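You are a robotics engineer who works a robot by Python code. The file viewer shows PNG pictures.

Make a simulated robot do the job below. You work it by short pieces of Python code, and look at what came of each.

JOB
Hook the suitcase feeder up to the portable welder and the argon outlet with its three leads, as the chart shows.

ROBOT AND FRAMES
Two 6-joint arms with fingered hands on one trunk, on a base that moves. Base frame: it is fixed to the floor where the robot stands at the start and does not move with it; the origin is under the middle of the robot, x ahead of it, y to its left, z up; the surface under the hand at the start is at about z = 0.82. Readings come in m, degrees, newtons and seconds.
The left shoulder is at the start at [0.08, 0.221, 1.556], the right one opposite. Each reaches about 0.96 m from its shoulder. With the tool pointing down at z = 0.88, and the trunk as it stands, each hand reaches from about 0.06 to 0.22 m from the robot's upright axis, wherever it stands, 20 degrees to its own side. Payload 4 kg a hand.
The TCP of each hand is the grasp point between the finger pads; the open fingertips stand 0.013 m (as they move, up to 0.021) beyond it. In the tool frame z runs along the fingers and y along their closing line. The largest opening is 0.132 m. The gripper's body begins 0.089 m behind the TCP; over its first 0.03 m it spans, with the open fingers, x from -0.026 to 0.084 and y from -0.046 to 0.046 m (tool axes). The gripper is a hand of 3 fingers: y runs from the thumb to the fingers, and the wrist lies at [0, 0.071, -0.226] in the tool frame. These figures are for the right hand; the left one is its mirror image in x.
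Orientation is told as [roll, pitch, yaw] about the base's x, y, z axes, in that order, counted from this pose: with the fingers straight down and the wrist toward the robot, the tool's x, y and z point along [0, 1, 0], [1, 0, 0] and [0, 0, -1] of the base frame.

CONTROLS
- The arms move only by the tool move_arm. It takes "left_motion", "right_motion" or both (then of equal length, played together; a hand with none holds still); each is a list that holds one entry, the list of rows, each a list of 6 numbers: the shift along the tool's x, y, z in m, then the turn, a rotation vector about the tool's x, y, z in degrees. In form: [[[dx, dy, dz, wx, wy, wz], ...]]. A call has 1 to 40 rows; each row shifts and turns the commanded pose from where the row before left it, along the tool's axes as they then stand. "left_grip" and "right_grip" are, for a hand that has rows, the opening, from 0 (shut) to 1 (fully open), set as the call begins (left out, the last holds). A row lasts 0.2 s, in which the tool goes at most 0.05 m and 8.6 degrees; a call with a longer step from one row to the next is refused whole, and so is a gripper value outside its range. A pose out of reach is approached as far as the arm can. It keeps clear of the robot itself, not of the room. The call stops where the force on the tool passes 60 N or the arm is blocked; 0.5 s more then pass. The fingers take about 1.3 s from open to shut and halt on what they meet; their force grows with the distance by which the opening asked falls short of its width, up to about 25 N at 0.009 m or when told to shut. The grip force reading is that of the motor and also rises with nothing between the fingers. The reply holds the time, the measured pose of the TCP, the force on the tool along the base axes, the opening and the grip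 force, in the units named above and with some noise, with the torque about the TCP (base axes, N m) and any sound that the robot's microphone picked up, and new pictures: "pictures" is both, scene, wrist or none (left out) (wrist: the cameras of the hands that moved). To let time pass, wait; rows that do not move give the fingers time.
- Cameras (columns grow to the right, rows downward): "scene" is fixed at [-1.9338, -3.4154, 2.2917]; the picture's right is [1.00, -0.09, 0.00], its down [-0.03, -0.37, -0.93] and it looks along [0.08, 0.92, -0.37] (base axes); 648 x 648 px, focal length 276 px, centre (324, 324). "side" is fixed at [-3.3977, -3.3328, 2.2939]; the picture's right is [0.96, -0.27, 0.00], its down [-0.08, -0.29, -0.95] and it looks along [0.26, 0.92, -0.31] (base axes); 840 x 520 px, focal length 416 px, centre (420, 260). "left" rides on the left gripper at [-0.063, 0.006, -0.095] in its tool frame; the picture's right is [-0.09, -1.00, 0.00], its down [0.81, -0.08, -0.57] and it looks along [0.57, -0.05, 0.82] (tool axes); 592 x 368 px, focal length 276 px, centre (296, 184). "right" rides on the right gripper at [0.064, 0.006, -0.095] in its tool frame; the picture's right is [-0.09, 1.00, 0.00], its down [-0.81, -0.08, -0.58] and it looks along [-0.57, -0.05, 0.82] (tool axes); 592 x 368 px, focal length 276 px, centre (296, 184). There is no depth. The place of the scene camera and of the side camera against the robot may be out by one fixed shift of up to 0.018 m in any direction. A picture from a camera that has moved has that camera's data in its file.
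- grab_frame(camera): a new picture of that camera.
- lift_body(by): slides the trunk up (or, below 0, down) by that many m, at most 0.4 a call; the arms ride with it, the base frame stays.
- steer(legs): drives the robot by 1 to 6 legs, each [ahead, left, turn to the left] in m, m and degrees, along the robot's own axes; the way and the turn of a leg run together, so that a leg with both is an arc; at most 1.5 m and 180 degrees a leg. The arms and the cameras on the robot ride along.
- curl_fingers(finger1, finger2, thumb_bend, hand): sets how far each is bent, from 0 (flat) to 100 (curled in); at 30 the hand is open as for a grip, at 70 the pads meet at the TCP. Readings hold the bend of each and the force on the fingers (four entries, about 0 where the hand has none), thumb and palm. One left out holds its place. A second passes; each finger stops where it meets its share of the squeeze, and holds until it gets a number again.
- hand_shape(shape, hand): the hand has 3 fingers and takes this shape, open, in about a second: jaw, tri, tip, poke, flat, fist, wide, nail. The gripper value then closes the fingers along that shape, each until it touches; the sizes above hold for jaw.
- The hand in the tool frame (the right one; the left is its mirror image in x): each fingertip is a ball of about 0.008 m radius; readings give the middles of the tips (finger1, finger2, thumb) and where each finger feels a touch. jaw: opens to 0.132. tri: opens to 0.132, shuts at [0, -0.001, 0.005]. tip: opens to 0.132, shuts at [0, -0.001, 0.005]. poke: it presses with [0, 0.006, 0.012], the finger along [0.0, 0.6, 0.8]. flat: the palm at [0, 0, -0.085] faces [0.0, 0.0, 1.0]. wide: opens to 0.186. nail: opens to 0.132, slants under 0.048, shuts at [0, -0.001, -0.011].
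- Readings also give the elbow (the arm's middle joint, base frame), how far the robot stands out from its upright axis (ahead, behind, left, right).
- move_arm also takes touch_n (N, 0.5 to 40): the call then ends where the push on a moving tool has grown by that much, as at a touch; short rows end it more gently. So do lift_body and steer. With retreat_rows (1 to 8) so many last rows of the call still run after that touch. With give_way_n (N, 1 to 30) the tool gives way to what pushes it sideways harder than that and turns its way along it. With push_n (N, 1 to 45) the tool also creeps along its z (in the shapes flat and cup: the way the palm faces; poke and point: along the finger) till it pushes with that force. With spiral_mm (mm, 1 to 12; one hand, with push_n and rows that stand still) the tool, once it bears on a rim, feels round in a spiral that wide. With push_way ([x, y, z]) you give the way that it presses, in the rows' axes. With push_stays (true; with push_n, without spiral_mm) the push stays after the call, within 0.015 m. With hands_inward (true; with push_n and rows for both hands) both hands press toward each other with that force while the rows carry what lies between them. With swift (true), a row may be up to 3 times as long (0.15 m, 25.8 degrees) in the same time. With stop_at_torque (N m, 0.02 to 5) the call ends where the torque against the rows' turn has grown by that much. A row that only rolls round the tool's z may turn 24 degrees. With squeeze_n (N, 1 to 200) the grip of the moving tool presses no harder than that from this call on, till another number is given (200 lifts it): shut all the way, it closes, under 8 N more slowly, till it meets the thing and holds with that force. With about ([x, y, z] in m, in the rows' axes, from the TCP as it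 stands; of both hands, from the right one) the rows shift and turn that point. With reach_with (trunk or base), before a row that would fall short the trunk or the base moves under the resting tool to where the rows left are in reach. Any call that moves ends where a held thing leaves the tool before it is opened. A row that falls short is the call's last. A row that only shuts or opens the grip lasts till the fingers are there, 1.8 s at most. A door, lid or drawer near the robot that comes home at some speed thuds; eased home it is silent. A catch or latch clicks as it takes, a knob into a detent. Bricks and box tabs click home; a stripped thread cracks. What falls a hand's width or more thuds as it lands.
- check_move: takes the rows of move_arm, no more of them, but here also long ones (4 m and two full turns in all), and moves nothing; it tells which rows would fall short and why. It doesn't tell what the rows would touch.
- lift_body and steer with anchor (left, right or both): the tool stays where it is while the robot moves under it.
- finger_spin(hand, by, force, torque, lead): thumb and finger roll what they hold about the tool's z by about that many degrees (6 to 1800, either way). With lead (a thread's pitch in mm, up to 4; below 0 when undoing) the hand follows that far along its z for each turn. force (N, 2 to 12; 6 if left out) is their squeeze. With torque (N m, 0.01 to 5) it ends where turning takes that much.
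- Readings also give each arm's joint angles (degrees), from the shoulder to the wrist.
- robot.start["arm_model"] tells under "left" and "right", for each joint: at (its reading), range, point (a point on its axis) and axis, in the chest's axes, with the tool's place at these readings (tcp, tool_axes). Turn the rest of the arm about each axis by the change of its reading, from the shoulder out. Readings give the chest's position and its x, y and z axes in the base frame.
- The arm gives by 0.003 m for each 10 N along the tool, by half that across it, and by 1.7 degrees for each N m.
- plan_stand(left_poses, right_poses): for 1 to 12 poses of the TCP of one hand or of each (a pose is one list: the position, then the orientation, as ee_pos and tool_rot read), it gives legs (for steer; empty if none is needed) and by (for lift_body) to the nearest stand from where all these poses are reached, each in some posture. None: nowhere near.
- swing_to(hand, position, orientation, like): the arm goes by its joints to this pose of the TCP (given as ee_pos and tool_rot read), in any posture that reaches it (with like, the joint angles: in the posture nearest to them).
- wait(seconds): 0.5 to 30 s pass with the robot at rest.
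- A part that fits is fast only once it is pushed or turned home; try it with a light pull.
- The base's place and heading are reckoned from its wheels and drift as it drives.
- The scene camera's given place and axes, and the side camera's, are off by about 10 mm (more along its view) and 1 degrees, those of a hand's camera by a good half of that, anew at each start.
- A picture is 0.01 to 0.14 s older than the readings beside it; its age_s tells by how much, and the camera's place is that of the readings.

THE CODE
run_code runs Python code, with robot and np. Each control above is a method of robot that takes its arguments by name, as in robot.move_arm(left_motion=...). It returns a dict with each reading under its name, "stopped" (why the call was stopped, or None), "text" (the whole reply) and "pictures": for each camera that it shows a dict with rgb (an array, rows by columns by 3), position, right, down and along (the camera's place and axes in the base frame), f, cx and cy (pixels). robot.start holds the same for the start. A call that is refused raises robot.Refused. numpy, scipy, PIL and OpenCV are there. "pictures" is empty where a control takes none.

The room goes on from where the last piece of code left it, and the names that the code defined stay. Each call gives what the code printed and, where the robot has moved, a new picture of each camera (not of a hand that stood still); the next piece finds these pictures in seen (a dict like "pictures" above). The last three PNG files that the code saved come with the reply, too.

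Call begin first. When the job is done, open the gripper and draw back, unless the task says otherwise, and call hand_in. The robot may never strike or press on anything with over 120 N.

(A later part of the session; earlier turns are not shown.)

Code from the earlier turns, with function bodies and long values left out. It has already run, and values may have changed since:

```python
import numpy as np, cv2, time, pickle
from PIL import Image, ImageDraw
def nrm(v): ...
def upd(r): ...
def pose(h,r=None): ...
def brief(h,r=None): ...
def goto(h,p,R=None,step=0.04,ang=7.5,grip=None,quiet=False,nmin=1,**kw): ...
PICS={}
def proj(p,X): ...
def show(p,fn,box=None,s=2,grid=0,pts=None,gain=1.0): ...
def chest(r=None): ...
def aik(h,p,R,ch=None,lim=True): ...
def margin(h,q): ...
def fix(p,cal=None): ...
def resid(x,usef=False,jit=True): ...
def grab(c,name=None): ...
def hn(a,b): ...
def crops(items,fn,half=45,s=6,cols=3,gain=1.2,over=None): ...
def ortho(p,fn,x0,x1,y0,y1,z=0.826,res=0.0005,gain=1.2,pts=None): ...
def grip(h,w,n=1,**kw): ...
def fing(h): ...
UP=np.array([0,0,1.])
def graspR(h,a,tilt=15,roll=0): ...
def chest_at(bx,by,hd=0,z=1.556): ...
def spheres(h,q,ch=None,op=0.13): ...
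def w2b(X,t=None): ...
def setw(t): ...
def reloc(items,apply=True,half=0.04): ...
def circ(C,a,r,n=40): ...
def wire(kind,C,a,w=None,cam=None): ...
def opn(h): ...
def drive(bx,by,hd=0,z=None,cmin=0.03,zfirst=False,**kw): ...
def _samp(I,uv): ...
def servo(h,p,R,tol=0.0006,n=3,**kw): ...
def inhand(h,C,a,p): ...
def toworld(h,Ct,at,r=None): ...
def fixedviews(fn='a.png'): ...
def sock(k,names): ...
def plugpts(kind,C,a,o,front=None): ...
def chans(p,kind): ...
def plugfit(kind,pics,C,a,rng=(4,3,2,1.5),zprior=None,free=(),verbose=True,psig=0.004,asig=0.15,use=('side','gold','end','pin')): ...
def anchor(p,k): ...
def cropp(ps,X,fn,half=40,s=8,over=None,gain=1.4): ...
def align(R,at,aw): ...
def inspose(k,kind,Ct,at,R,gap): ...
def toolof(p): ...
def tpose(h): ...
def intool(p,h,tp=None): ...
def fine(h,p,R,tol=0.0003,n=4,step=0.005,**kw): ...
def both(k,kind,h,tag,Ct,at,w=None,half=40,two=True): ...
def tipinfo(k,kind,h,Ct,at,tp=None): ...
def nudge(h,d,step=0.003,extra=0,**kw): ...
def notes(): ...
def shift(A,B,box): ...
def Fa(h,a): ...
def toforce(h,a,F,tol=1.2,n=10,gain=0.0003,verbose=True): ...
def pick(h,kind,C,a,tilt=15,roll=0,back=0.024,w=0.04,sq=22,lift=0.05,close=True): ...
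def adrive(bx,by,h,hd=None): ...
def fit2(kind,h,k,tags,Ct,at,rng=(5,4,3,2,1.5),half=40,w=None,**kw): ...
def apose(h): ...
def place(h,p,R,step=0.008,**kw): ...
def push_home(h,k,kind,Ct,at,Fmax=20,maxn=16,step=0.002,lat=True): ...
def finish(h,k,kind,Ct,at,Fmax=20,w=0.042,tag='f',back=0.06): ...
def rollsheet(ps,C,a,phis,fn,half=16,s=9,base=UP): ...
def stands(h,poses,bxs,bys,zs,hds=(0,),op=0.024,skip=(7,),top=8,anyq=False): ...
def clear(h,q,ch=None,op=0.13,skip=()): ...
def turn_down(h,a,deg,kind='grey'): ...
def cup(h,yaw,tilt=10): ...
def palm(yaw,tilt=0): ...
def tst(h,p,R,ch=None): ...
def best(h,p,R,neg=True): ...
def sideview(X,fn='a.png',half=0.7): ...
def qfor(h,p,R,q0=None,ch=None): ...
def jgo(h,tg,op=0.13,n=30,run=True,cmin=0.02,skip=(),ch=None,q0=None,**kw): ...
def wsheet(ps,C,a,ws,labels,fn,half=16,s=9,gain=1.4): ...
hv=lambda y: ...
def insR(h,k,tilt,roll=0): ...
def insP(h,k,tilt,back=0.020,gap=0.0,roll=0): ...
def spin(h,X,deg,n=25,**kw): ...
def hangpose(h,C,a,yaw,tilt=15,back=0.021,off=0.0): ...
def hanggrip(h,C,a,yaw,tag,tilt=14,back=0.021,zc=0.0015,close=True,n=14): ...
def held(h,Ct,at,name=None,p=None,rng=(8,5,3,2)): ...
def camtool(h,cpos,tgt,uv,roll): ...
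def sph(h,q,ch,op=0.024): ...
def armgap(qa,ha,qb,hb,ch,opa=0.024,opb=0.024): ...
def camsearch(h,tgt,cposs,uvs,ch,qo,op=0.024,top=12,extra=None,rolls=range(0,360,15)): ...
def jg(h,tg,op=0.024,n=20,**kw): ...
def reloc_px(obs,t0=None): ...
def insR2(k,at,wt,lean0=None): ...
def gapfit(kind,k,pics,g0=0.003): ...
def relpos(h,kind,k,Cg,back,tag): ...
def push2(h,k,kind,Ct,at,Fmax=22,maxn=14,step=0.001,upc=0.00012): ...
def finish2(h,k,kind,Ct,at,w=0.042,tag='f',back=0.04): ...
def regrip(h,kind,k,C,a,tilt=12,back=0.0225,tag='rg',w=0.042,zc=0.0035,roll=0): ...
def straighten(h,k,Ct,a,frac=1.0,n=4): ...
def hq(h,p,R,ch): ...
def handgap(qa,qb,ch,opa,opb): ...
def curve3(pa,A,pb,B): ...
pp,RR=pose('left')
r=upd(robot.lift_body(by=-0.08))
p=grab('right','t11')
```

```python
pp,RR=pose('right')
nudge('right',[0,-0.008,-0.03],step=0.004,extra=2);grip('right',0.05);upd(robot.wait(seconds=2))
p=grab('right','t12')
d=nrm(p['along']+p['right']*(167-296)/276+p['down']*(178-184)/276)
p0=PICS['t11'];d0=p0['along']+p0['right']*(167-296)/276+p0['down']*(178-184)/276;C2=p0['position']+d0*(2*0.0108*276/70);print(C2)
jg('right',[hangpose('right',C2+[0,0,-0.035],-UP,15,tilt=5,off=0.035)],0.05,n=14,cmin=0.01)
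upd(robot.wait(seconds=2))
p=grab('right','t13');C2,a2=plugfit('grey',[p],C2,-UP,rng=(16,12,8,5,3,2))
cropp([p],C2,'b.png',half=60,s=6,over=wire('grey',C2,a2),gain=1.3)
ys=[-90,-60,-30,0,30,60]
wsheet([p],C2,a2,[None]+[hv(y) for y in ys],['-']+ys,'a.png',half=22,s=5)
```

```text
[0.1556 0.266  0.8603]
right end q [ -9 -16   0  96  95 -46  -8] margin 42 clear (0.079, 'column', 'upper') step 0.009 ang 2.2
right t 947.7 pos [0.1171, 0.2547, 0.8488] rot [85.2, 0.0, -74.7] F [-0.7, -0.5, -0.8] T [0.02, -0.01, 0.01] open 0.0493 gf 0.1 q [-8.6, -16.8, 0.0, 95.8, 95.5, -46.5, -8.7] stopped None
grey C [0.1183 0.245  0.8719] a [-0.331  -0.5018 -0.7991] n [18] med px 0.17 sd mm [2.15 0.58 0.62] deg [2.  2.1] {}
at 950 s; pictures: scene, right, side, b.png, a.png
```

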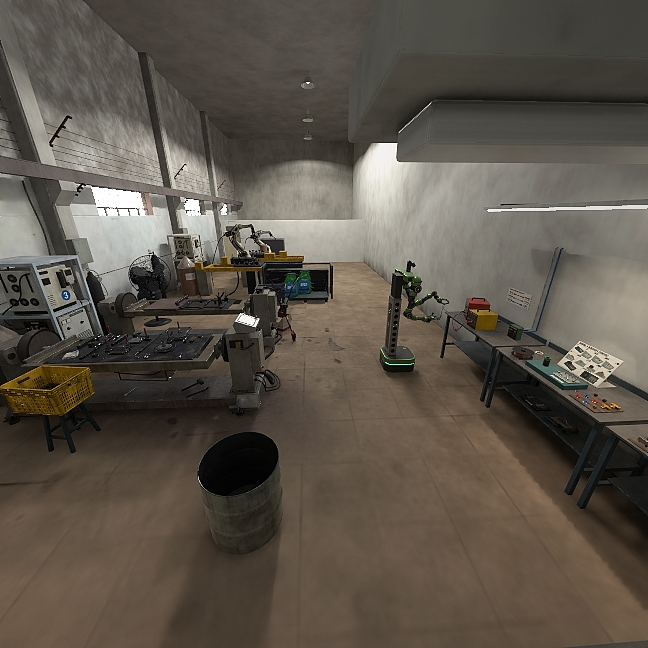

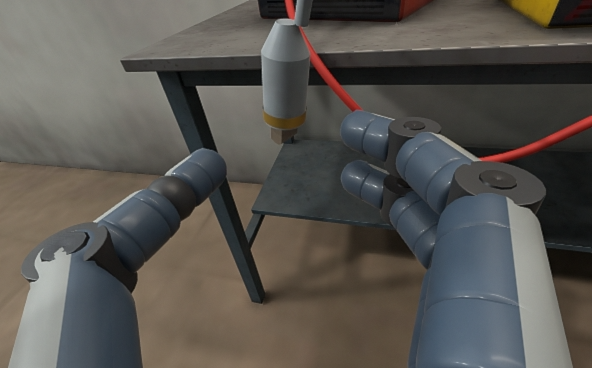

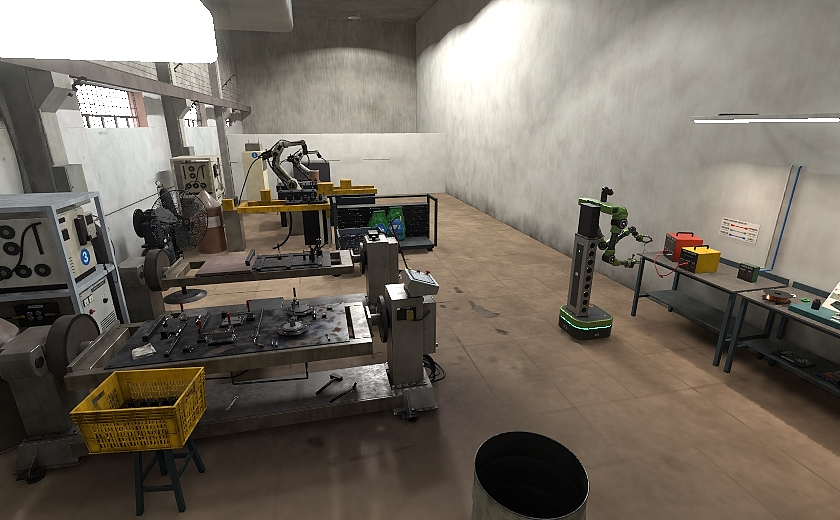

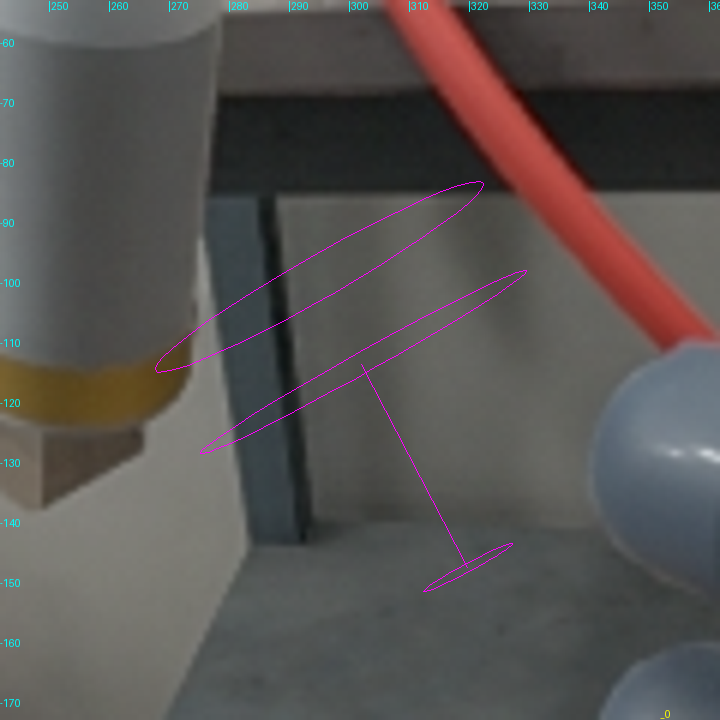

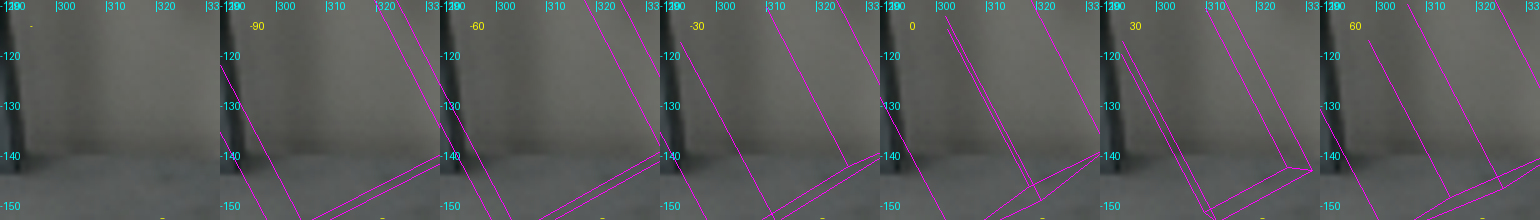

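```python
upd(robot.wait(seconds=15))
ims=[]
for i in range(6):
    p=grab('right','t14_%d'%i);ims.append(p['rgb'][0:170,200:380]);upd(robot.wait(seconds=0.5))
Image.fromarray(np.hstack(ims)).resize((180*6*3//2,255),Image.BICUBIC).save('a.png')
```

```text
at 973 s; pictures: scene, side, a.png
```

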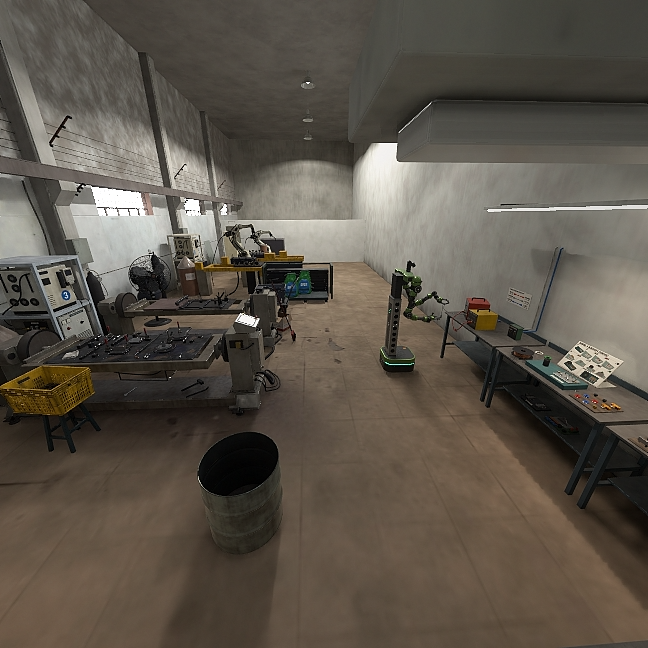

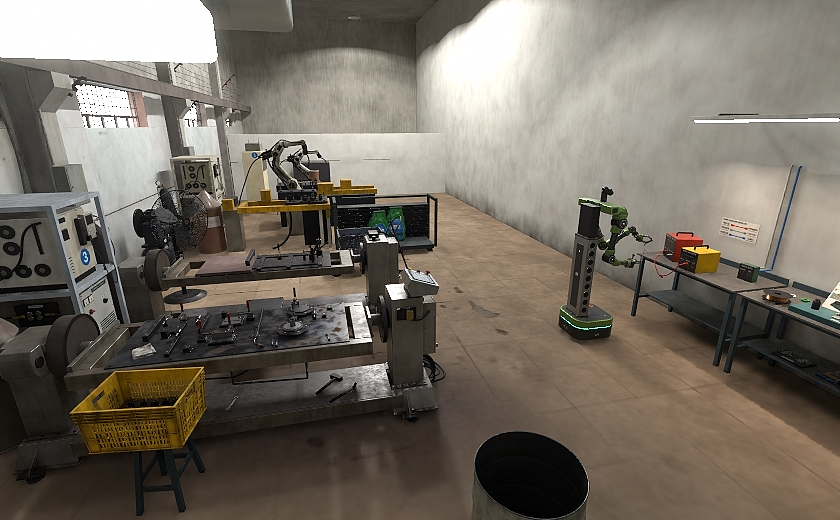

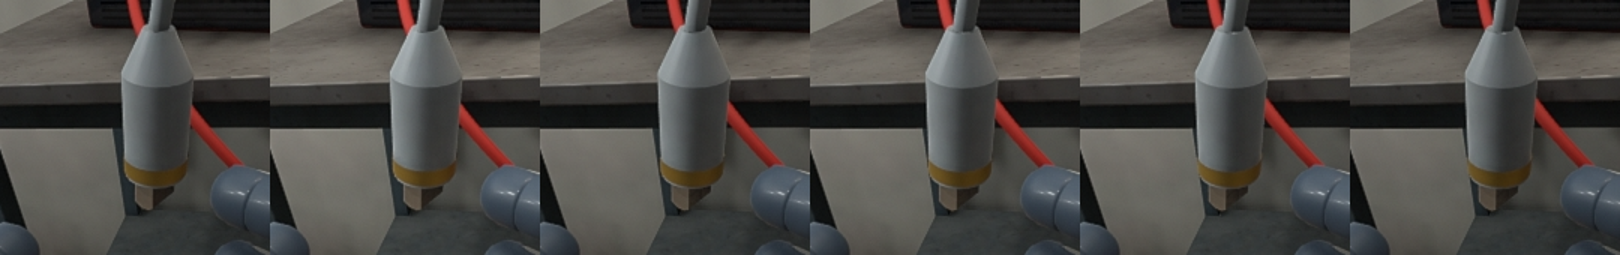

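```python
upd(robot.wait(seconds=8));p=grab('right','t15')
def px2C(p,u,v,wpx,r=0.0108): return p['position']+(p['along']+p['right']*(u-296)/276+p['down']*(v-184)/276)*(2*r*276/wpx)
C2,a2=plugfit('grey',[p],px2C(p,302,114,42.5),-UP,rng=(6,4,3,2))
cropp([p],C2,'b.png',half=60,s=6,over=wire('grey',C2,a2),gain=1.3)
ys=[-35,-25,-15,-5]
wsheet([p],C2,a2,[None]+[hv(y) for y in ys],['-']+ys,'a.png',half=20,s=8)
```

```text
grey C [0.1614 0.2585 0.8511] a [ 0.115   0.1357 -0.9841] n [53] med px 0.16 sd mm [0.61 0.2  0.38] deg [0.8 0.9] {}
at 984 s; pictures: scene, side, b.png, a.png
```

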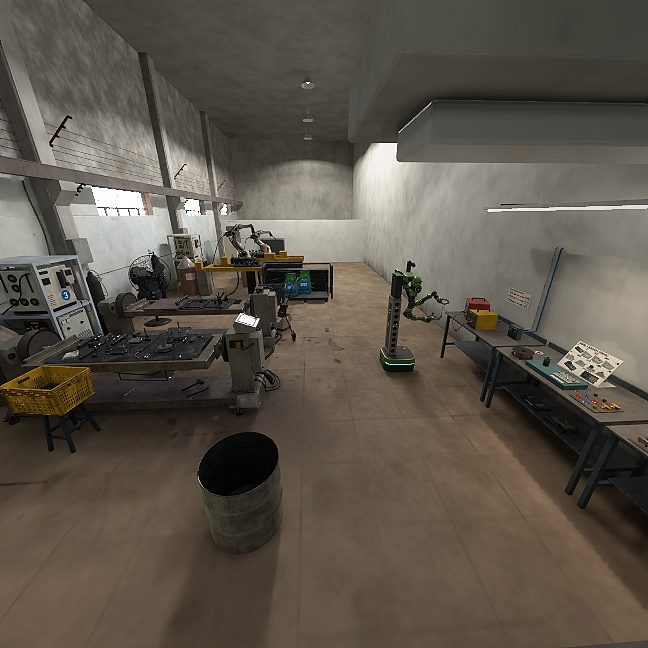

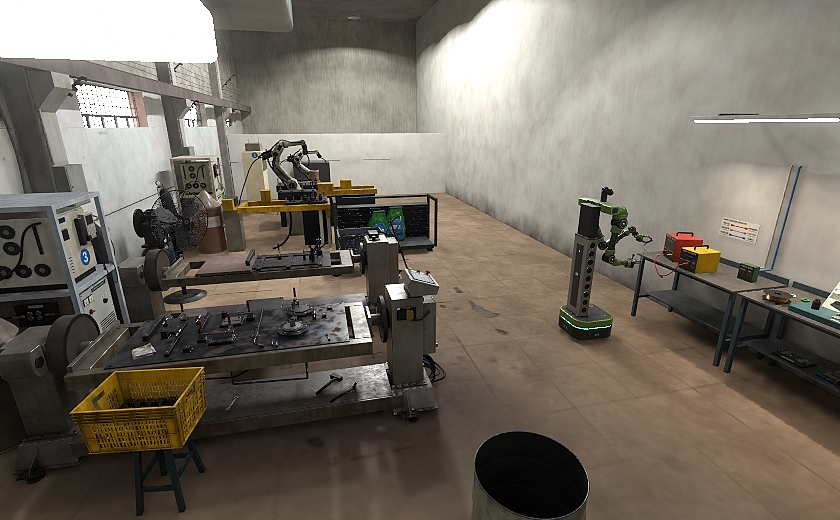

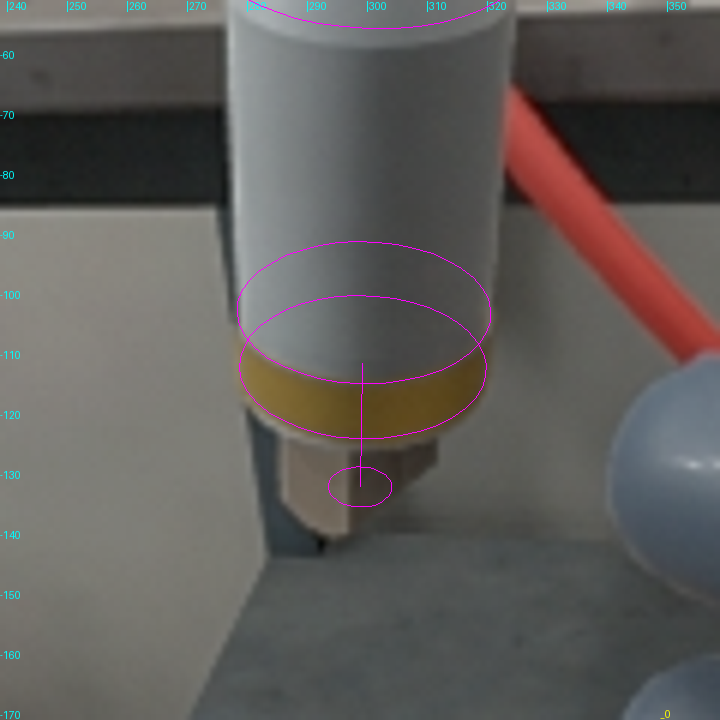

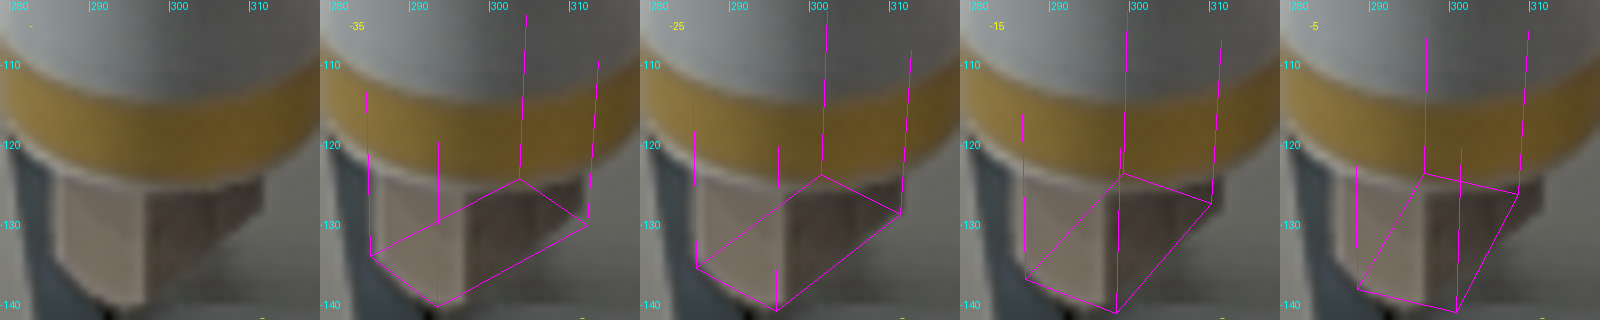

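```python
cz=chest()[0][2];pL,RL=pose('left')
for bx,by in((-0.416,0.31),(-0.416,0.22),(-0.416,0.16),(-0.45,0.16),(-0.416,0.1)):
    ch=chest_at(bx,by,0,cz);s=[]
    for off in(0,0.04):
        q=hq('right',*hangpose('right',C2,a2,67,13,0.021,off),ch);s.append(None if q is None else (np.round(q).astype(int).tolist(),round(margin('right',q))))
    ql=[q for q in aik('left',pL,RL,ch) if q[5]<0]
    print(bx,by,s,[round(margin('left',q)) for q in ql],handgap(q,ql[0],ch,0.05,0) if ql and q is not None else None)
```

```text
-0.416 0.31 [([9, 17, 0, 61, 80, -114, -15], 1), None] [24] None
-0.416 0.22 [([-2, 16, 0, 62, 83, -104, -13], 11), ([3, 13, 0, 67, 82, -108, -12], 7)] [21] (np.float64(0.126), 19, 19)
-0.416 0.16 [([-9, 17, 0, 61, 84, -97, -13], 18), ([-5, 13, 0, 67, 83, -101, -11], 14)] [19] (np.float64(0.126), 19, 19)
-0.45 0.16 [([-9, 24, 0, 50, 83, -97, -16], 18), ([-5, 20, 0, 57, 83, -101, -14], 14)] [21] (np.float64(0.126), 19, 19)
-0.416 0.1 [([-16, 20, 0, 57, 86, -90, -13], 25), ([-12, 15, 0, 64, 85, -94, -11], 21)] [17] (np.float64(0.126), 19, 19)
at 984 s; pictures: none, as the robot has not moved
```

```python
pp,RR=pose('right');goto('right',pp-RR[:,2]*0.02+[0,0,-0.01],step=0.01)
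adrive(-0.416,0.15,'left');notes()
jg('right',[hangpose('right',C2+[0,0,-0.035],-UP,66,tilt=8,off=0.04)],0.05,n=24,cmin=0.01)
upd(robot.wait(seconds=8))
p=grab('right','t16');show(p,'c.png',pts=[proj(p,C2)])
C2,a2=plugfit('grey',[p],C2,a2,rng=(14,10,6,4,3,2))
cropp([p],C2,'b.png',half=60,s=6,over=wire('grey',C2,a2),gain=1.3)
ys=[-35,-25,-15,-5]
wsheet([p],C2,a2,[None]+[hv(y) for y in ys],['-']+ys,'a.png',half=20,s=8)
```

```text
right t 986.8 pos [0.097, 0.2523, 0.8424] rot [85.2, 0.0, -74.7] F [0.1, -0.7, 0.6] T [0.0, -0.01, 0.0] open 0.0493 gf 0.0 q [-8.3, -19.4, 0.0, 96.4, 97.2, -47.0, -11.3] stopped None
base [-0.4158, 0.1529, -0.0] None
left t 991.0 pos [0.2315, 0.2462, 1.0809] rot [-0.3, -79.7, -29.7] F [0.0, -0.5, -1.5] T [0.02, -0.01, 0.01] open 0.0 gf 7.4 q [-3.7, 11.7, 0.0, 122.0, 16.7, -96.7, -18.9] stopped None
right end q [ -6  15   0  62  82 -98  -9] margin 17 clear (0.076, 'column', 'upper') step 0.013 ang 4.0
right t 996.3 pos [0.1416, 0.2174, 0.8428] rot [82.1, -0.1, -24.1] F [-0.1, 0.6, -0.2] T [-0.01, 0.0, -0.04] open 0.0494 gf 0.0 q [-6.5, 13.8, 0.0, 63.8, 81.9, -97.9, -8.6] stopped None
grey C [0.1656 0.264  0.8499] a [ 0.0693  0.1134 -0.9911] n [49] med px 0.14 sd mm [0.27 0.66 0.41] deg [0.4 1. ] {}
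at 1005 s; pictures: scene, right, side, c.png, b.png, a.png
```

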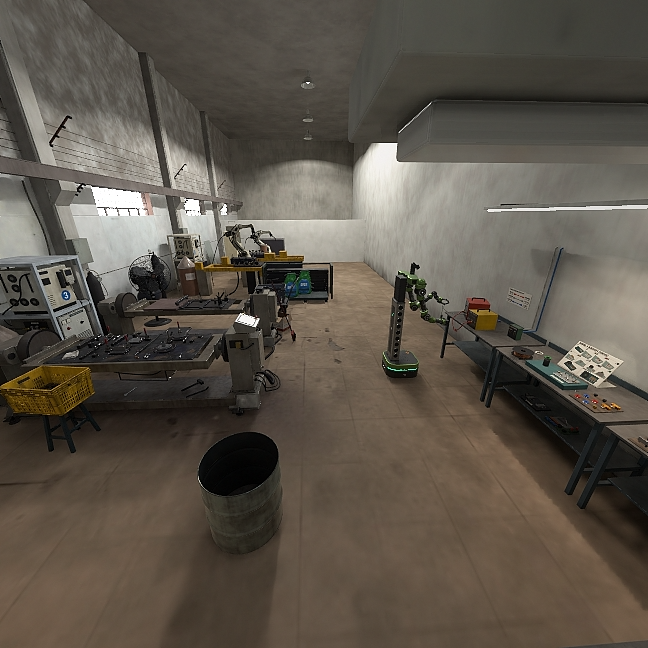

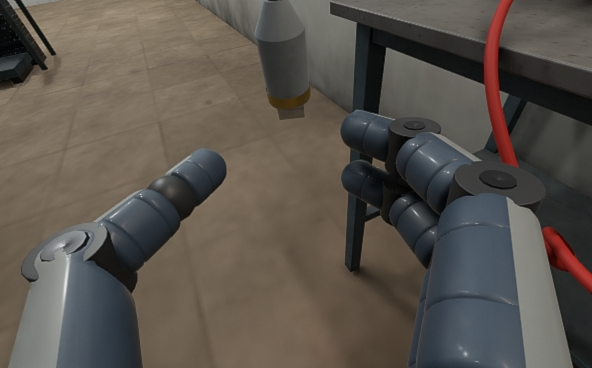

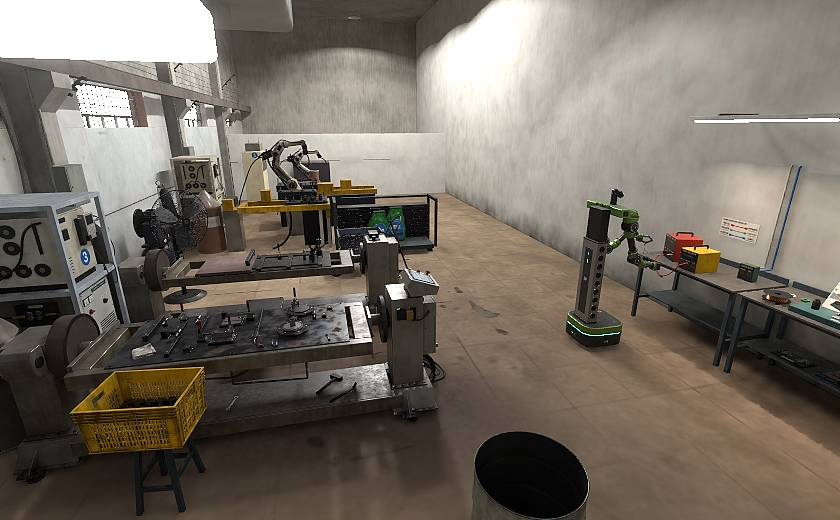

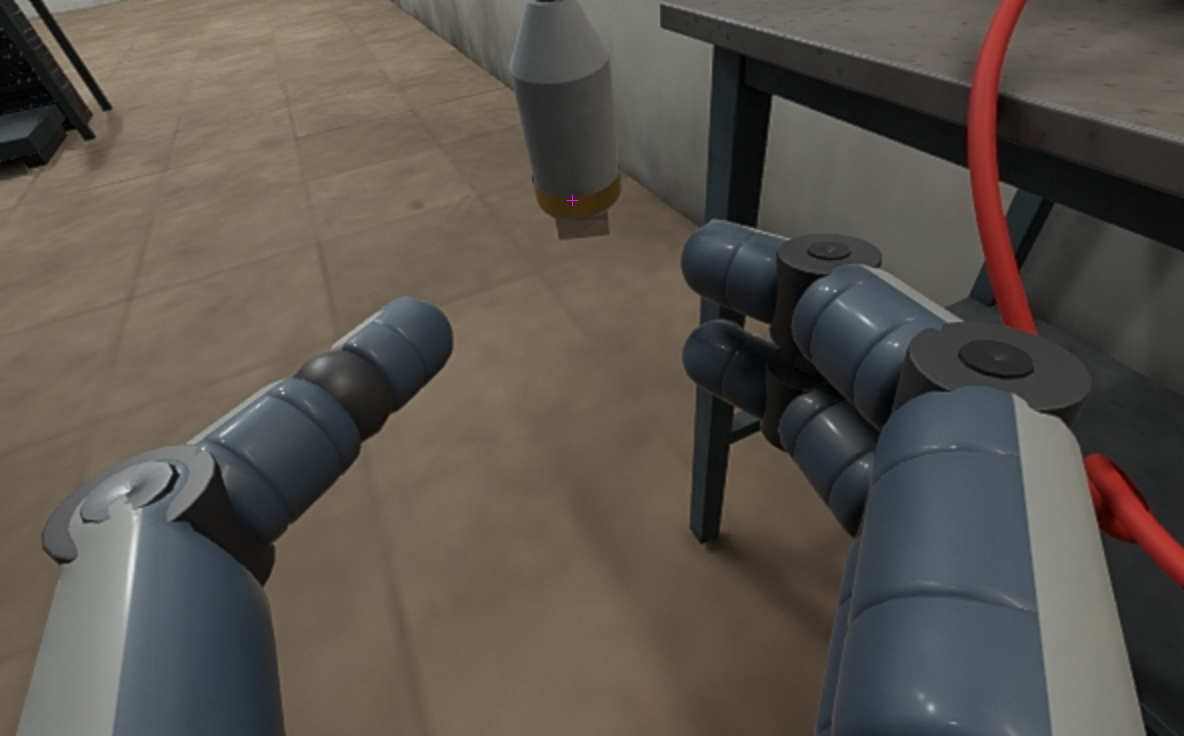

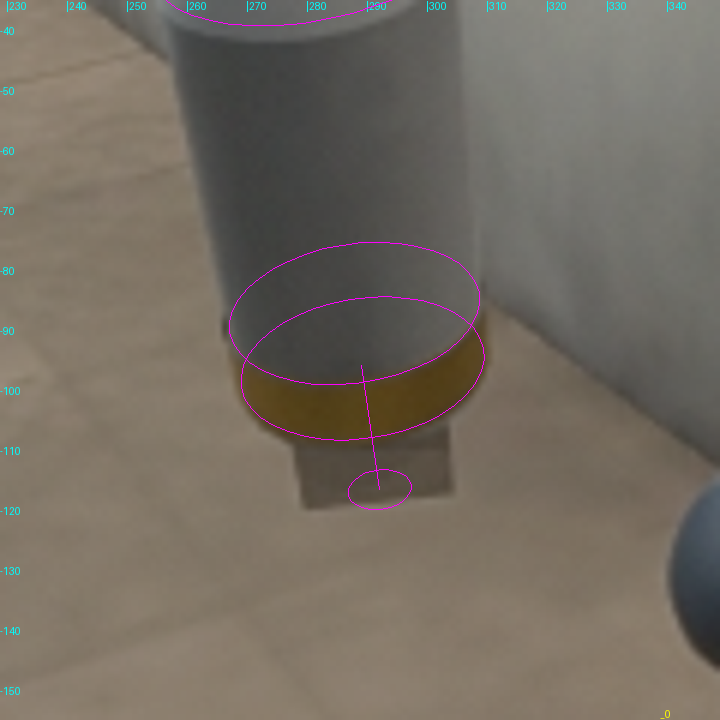

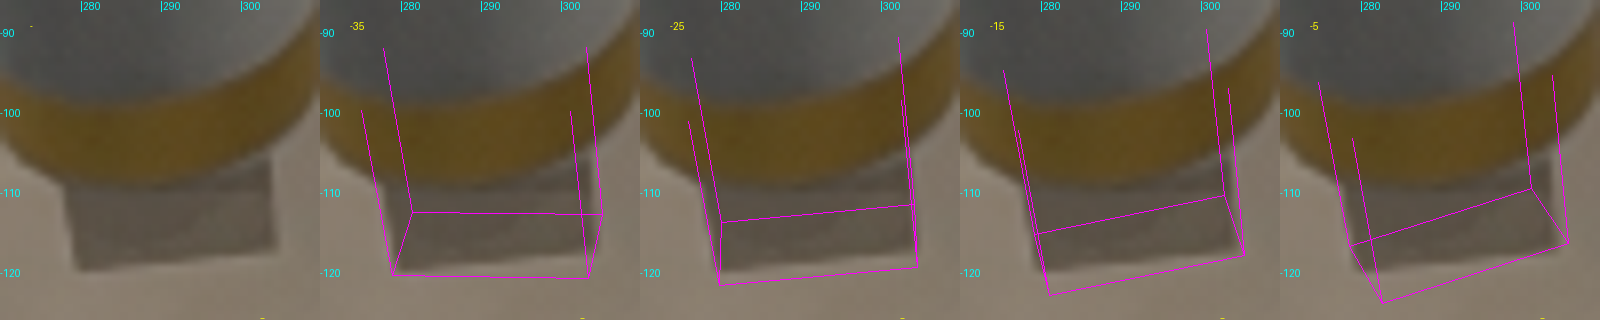

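```python
C2,a2=hanggrip('right',C2,a2,66,'u',tilt=13.5,back=0.0215,zc=0.004,close=False)
grip('right',0.028);grip('right',0.0,squeeze_n=6);fing('right')
Cr,ar,A=held('right',[-0.021,0,0.009],[-0.97,0,0.23],'u5');print(Cr-ar*0.0215)
cropp([A],Cr-ar*0.02,'b.png',half=90,s=4,over=wire('grey',Cr,ar,np.array([0,1.,0])),gain=1.5)
```

```text
right end q [ -9  16   0  64  84 -96  -7] margin 17 clear (0.098, 'other cam', 'cam') step 0.005 ang 0.3
right t 1010.0 pos [0.1579, 0.2444, 0.8743] rot [84.0, -0.6, -24.0] F [-0.1, 0.8, -0.8] T [-0.01, 0.0, 0.02] open 0.0494 gf 0.2 q [-9.2, 15.6, 0.0, 65.6, 83.8, -95.9, -6.2] stopped None
centre in tool [-0.0006 -0.0003  0.0189] axis [-0.9651  0.0046  0.2619]
centre in tool [-0.0002  0.0003  0.0053] axis [-0.9651  0.0068  0.2617]
centre in tool [0.0004 0.0008 0.0039] axis [-0.9647  0.0067  0.2634]
right jaw open 0.0194 bend [65.0, 65.0, 64.0] tips [[0.0124, 0.0156, 0.0054], [-0.012, 0.0158, 0.0052], [0.0003, -0.0175, 0.0043]] ff [2.7, 2.9, 0.0, 0.1, 5.5, 0.1] gf 5.9
    right_touch [[0.0106, 0.0097, 0.0039], [-0.0105, 0.0104, 0.0061], [-0.0002, -0.0125, 0.0044]]
grey C [-0.0193 -0.0011  0.0096] a [-0.9531 -0.0203  0.3021] n [40] med px 0.19 sd mm [0.53 0.12 0.51] deg [0.3 0.5] {}
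[ 0.0012 -0.0007  0.0031]
at 1018 s; pictures: scene, right, side, a.png, b.png
```

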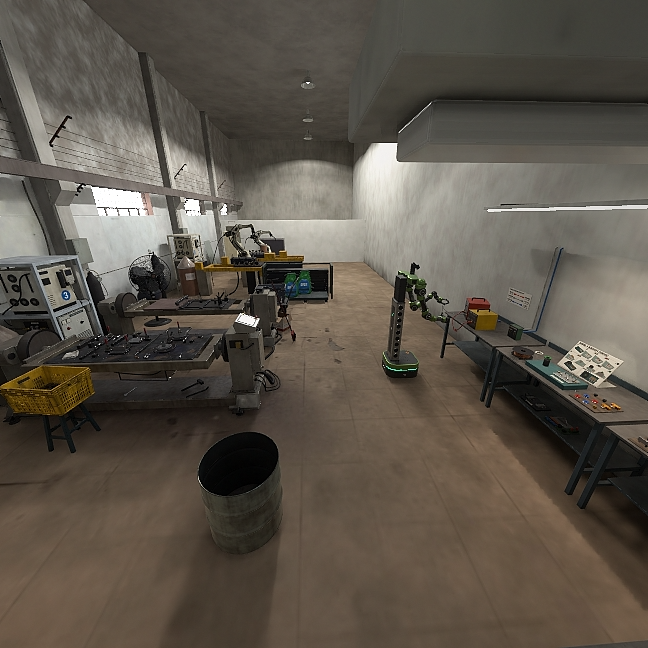

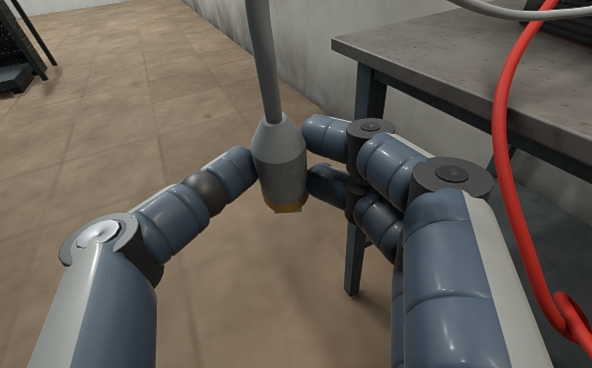

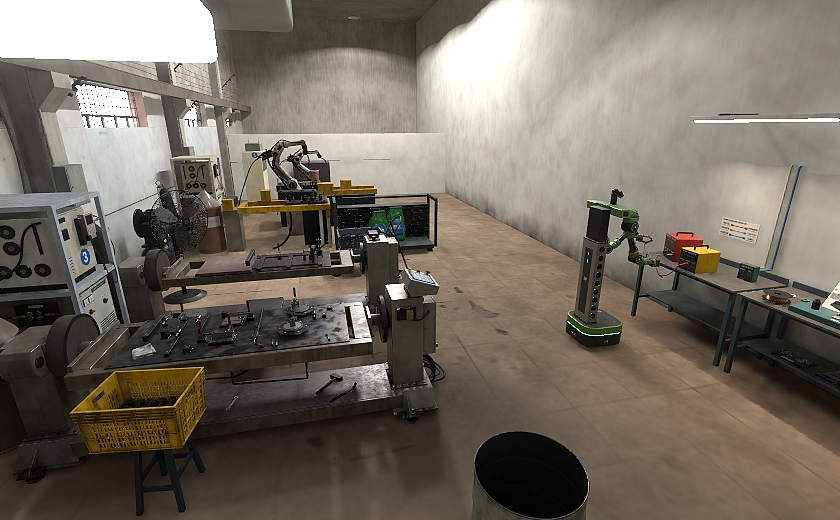

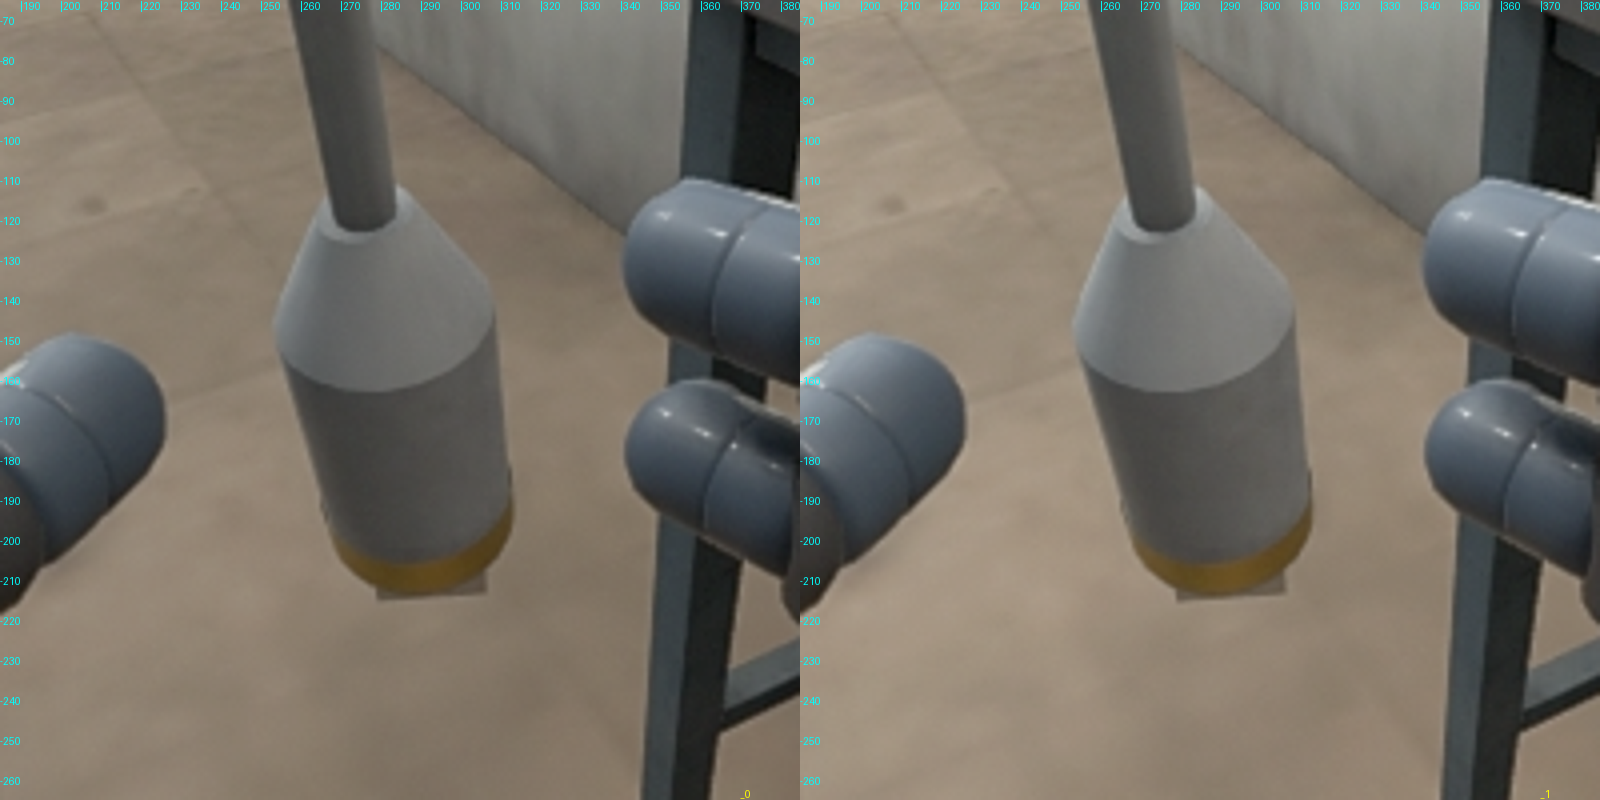

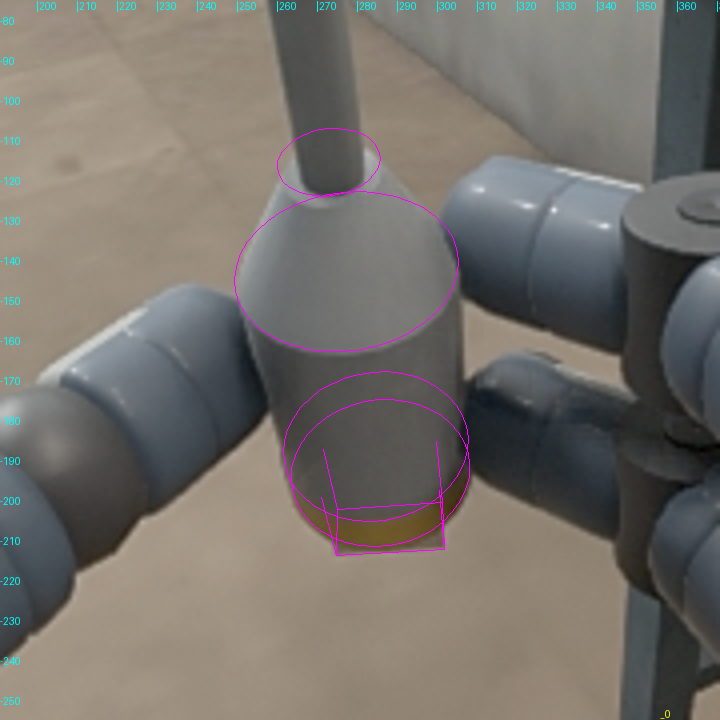

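```python
grip('right',0.0,squeeze_n=23,n=4);fing('right')
pp,RR=pose('right')
jg('right',[([0.17,0.20,0.93],RR)],n=12,cmin=0.008,touch_n=3)
jg('left',[([0.265,0.315,1.0],palm(-32,8))],0.0,n=14,cmin=0.008,touch_n=3)
jgo('left',[([0.26,0.31,0.94],cup('left',-35,15))],0.0,n=30,run=False)
p=grab('left','u6');show(p,'a.png');show(grab('right','u6x'),'b.png')
```

```text
right jaw open 0.0188 bend [65.0, 66.0, 64.0] tips [[0.0124, 0.0156, 0.0054], [-0.0124, 0.0154, 0.0057], [0.0, -0.0175, 0.0033]] ff [10.5, 10.8, 0.0, 0.0, 21.5, 0.0] gf 22.9
    right_touch [[0.0113, 0.0109, 0.003], [-0.011, 0.0104, 0.0062], [-0.0004, -0.0107, 0.0032]]
right end q [  -4   16    0   74   85 -102    2] margin 13 clear (0.082, 'other cam', 'cam') step 0.012 ang 0.1
right t 1025.0 pos [0.1701, 0.2013, 0.9324] rot [84.0, -0.6, -24.0] F [-0.3, -0.1, -0.4] T [0.02, -0.03, 0.01] open 0.0183 gf 23.1 q [-4.0, 15.5, 0.0, 75.6, 84.9, -102.0, 3.2] stopped None
left end q [  7  10   0 107  25 -83 -35] margin 18 clear (0.078, 'other tip', 'cam') step 0.015 ang 0.4
left t 1030.7 pos [0.2645, 0.3162, 0.9994] rot [-1.8, -81.9, -30.0] F [-0.9, -1.2, 0.8] T [-0.02, 0.02, 0.06] open 0.0 gf 8.1 q [7.1, 9.6, 0.0, 107.9, 25.2, -83.3, -34.1] stopped None
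left end q [ 14  15   0  83  79 -92  17] margin 23 clear (0.064, 'other tip', 'knuckle') step 0.004 ang 5.7
    [0.26 0.31 1.  ] x [ 0.53  0.85 -0.  ] z [ 0.84 -0.52 -0.14]
    [0.26 0.31 1.  ] x [ 0.51  0.86 -0.07] z [ 0.84 -0.52 -0.13]
    [0.27 0.31 0.99] x [ 0.45  0.84 -0.32] z [ 0.85 -0.5  -0.13]
    [0.27 0.31 0.97] x [ 0.25  0.67 -0.69] z [ 0.86 -0.49 -0.16]
    [0.27 0.31 0.95] x [-0.01  0.39 -0.92] z [ 0.83 -0.51 -0.22]
    [0.26 0.31 0.94] x [-0.17  0.2  -0.97] z [ 0.8  -0.54 -0.25]
    [0.26 0.31 0.94] x [-0.21  0.15 -0.97] z [ 0.79 -0.55 -0.26]
at 1032 s; pictures: scene, right, left, side, a.png, b.png
```

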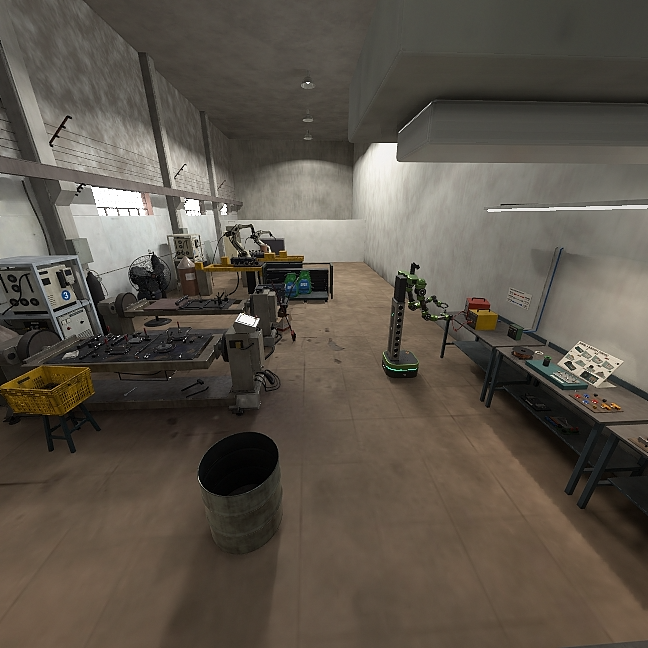

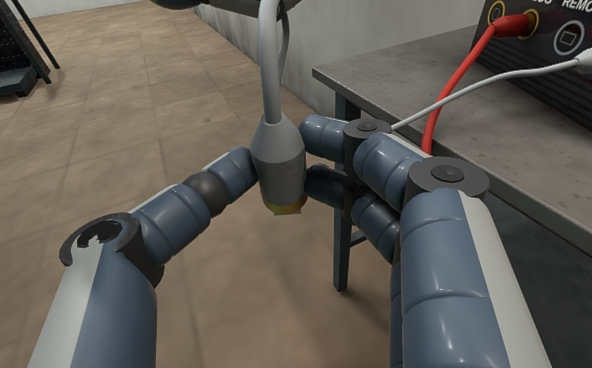

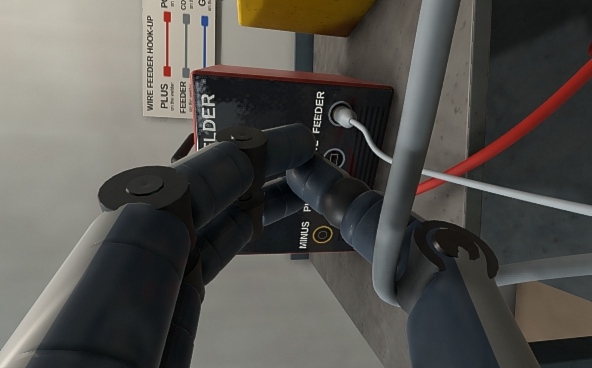

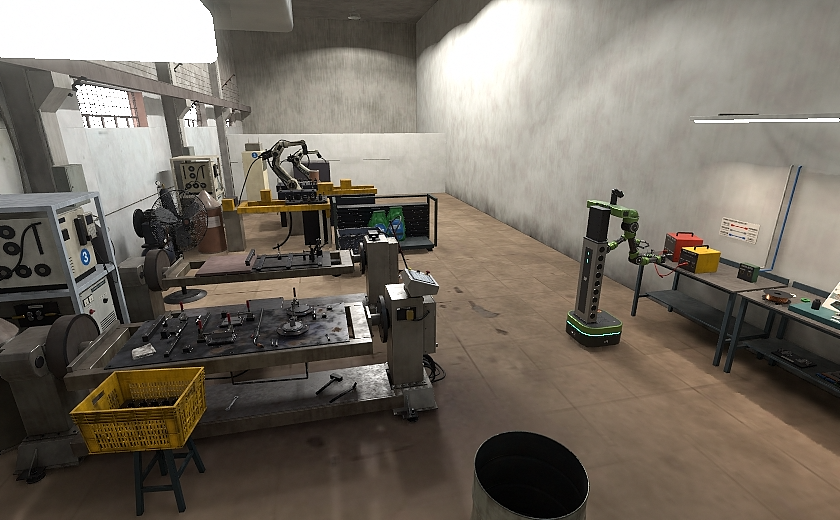

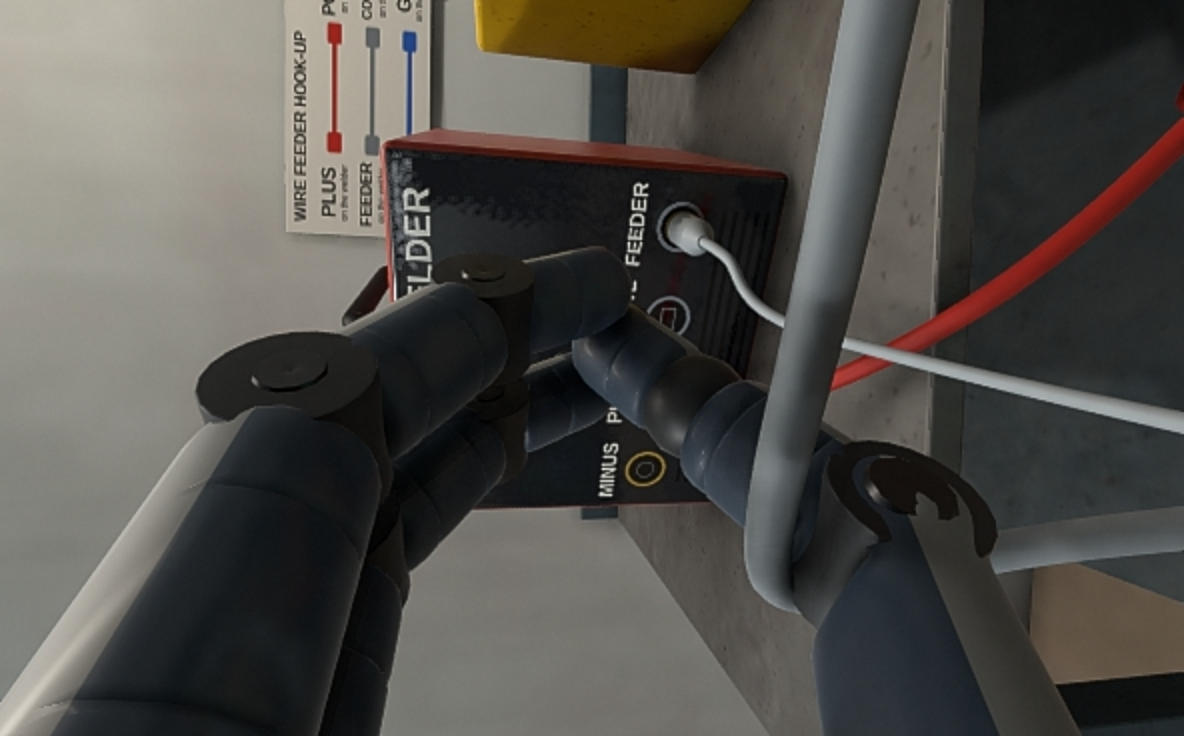

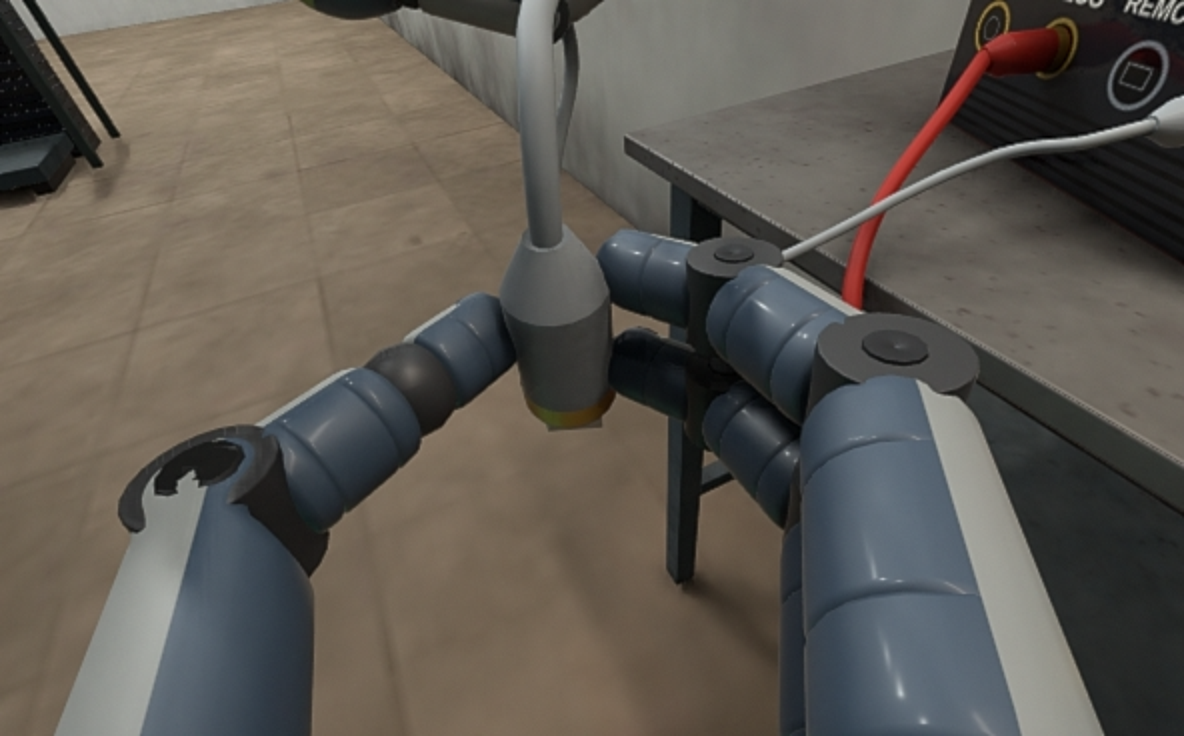

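```python
jg('left',[([0.245,0.30,0.90],cup('left',-40,20))],0.0,n=30,cmin=0.008,touch_n=3)
grip('left',0.08)
p=grab('left','u7');show(p,'a.png')
pp,RR=pose('left')
r=goto('left',pp-RR[:,2]*0.07+[0,0,-0.04],step=0.005,touch_n=2.5);notes()
p=grab('left','u8');show(p,'b.png');show(grab('right','u8x'),'c.png');fing('right')
```

```text
left end q [ 14  16   0  78  75 -97  16] margin 18 clear (0.054, 'other tip', 'knuckle') step 0.007 ang 5.7
left t 1041.0 pos [0.2456, 0.301, 0.8996] rot [-70.0, -0.3, 49.5] F [0.3, 1.0, -0.6] T [0.01, 0.01, -0.01] open 0.0 gf 8.3 q [13.9, 15.3, 0.0, 79.3, 75.0, -97.1, 15.5] stopped None
left t 1045.6 pos [0.1966, 0.3394, 0.8841] rot [-70.0, -0.3, 49.5] F [-0.5, -0.3, -0.1] T [0.01, -0.01, 0.02] open 0.0795 gf 0.0 q [20.4, 9.6, 0.0, 84.4, 75.1, -103.2, 13.3] stopped None
right jaw open 0.0183 bend [66.0, 66.0, 64.0] tips [[0.012, 0.0151, 0.0038], [-0.0127, 0.0139, 0.0052], [-0.0003, -0.0181, 0.0042]] ff [11.0, 10.6, 0.0, 0.1, 21.6, 0.0] gf 22.8
    right_touch [[0.0112, 0.0091, 0.0037], [-0.0106, 0.0092, 0.0059], [0.0007, -0.0116, 0.0051]]
at 1046 s; pictures: scene, left, side, a.png, b.png, c.png
```

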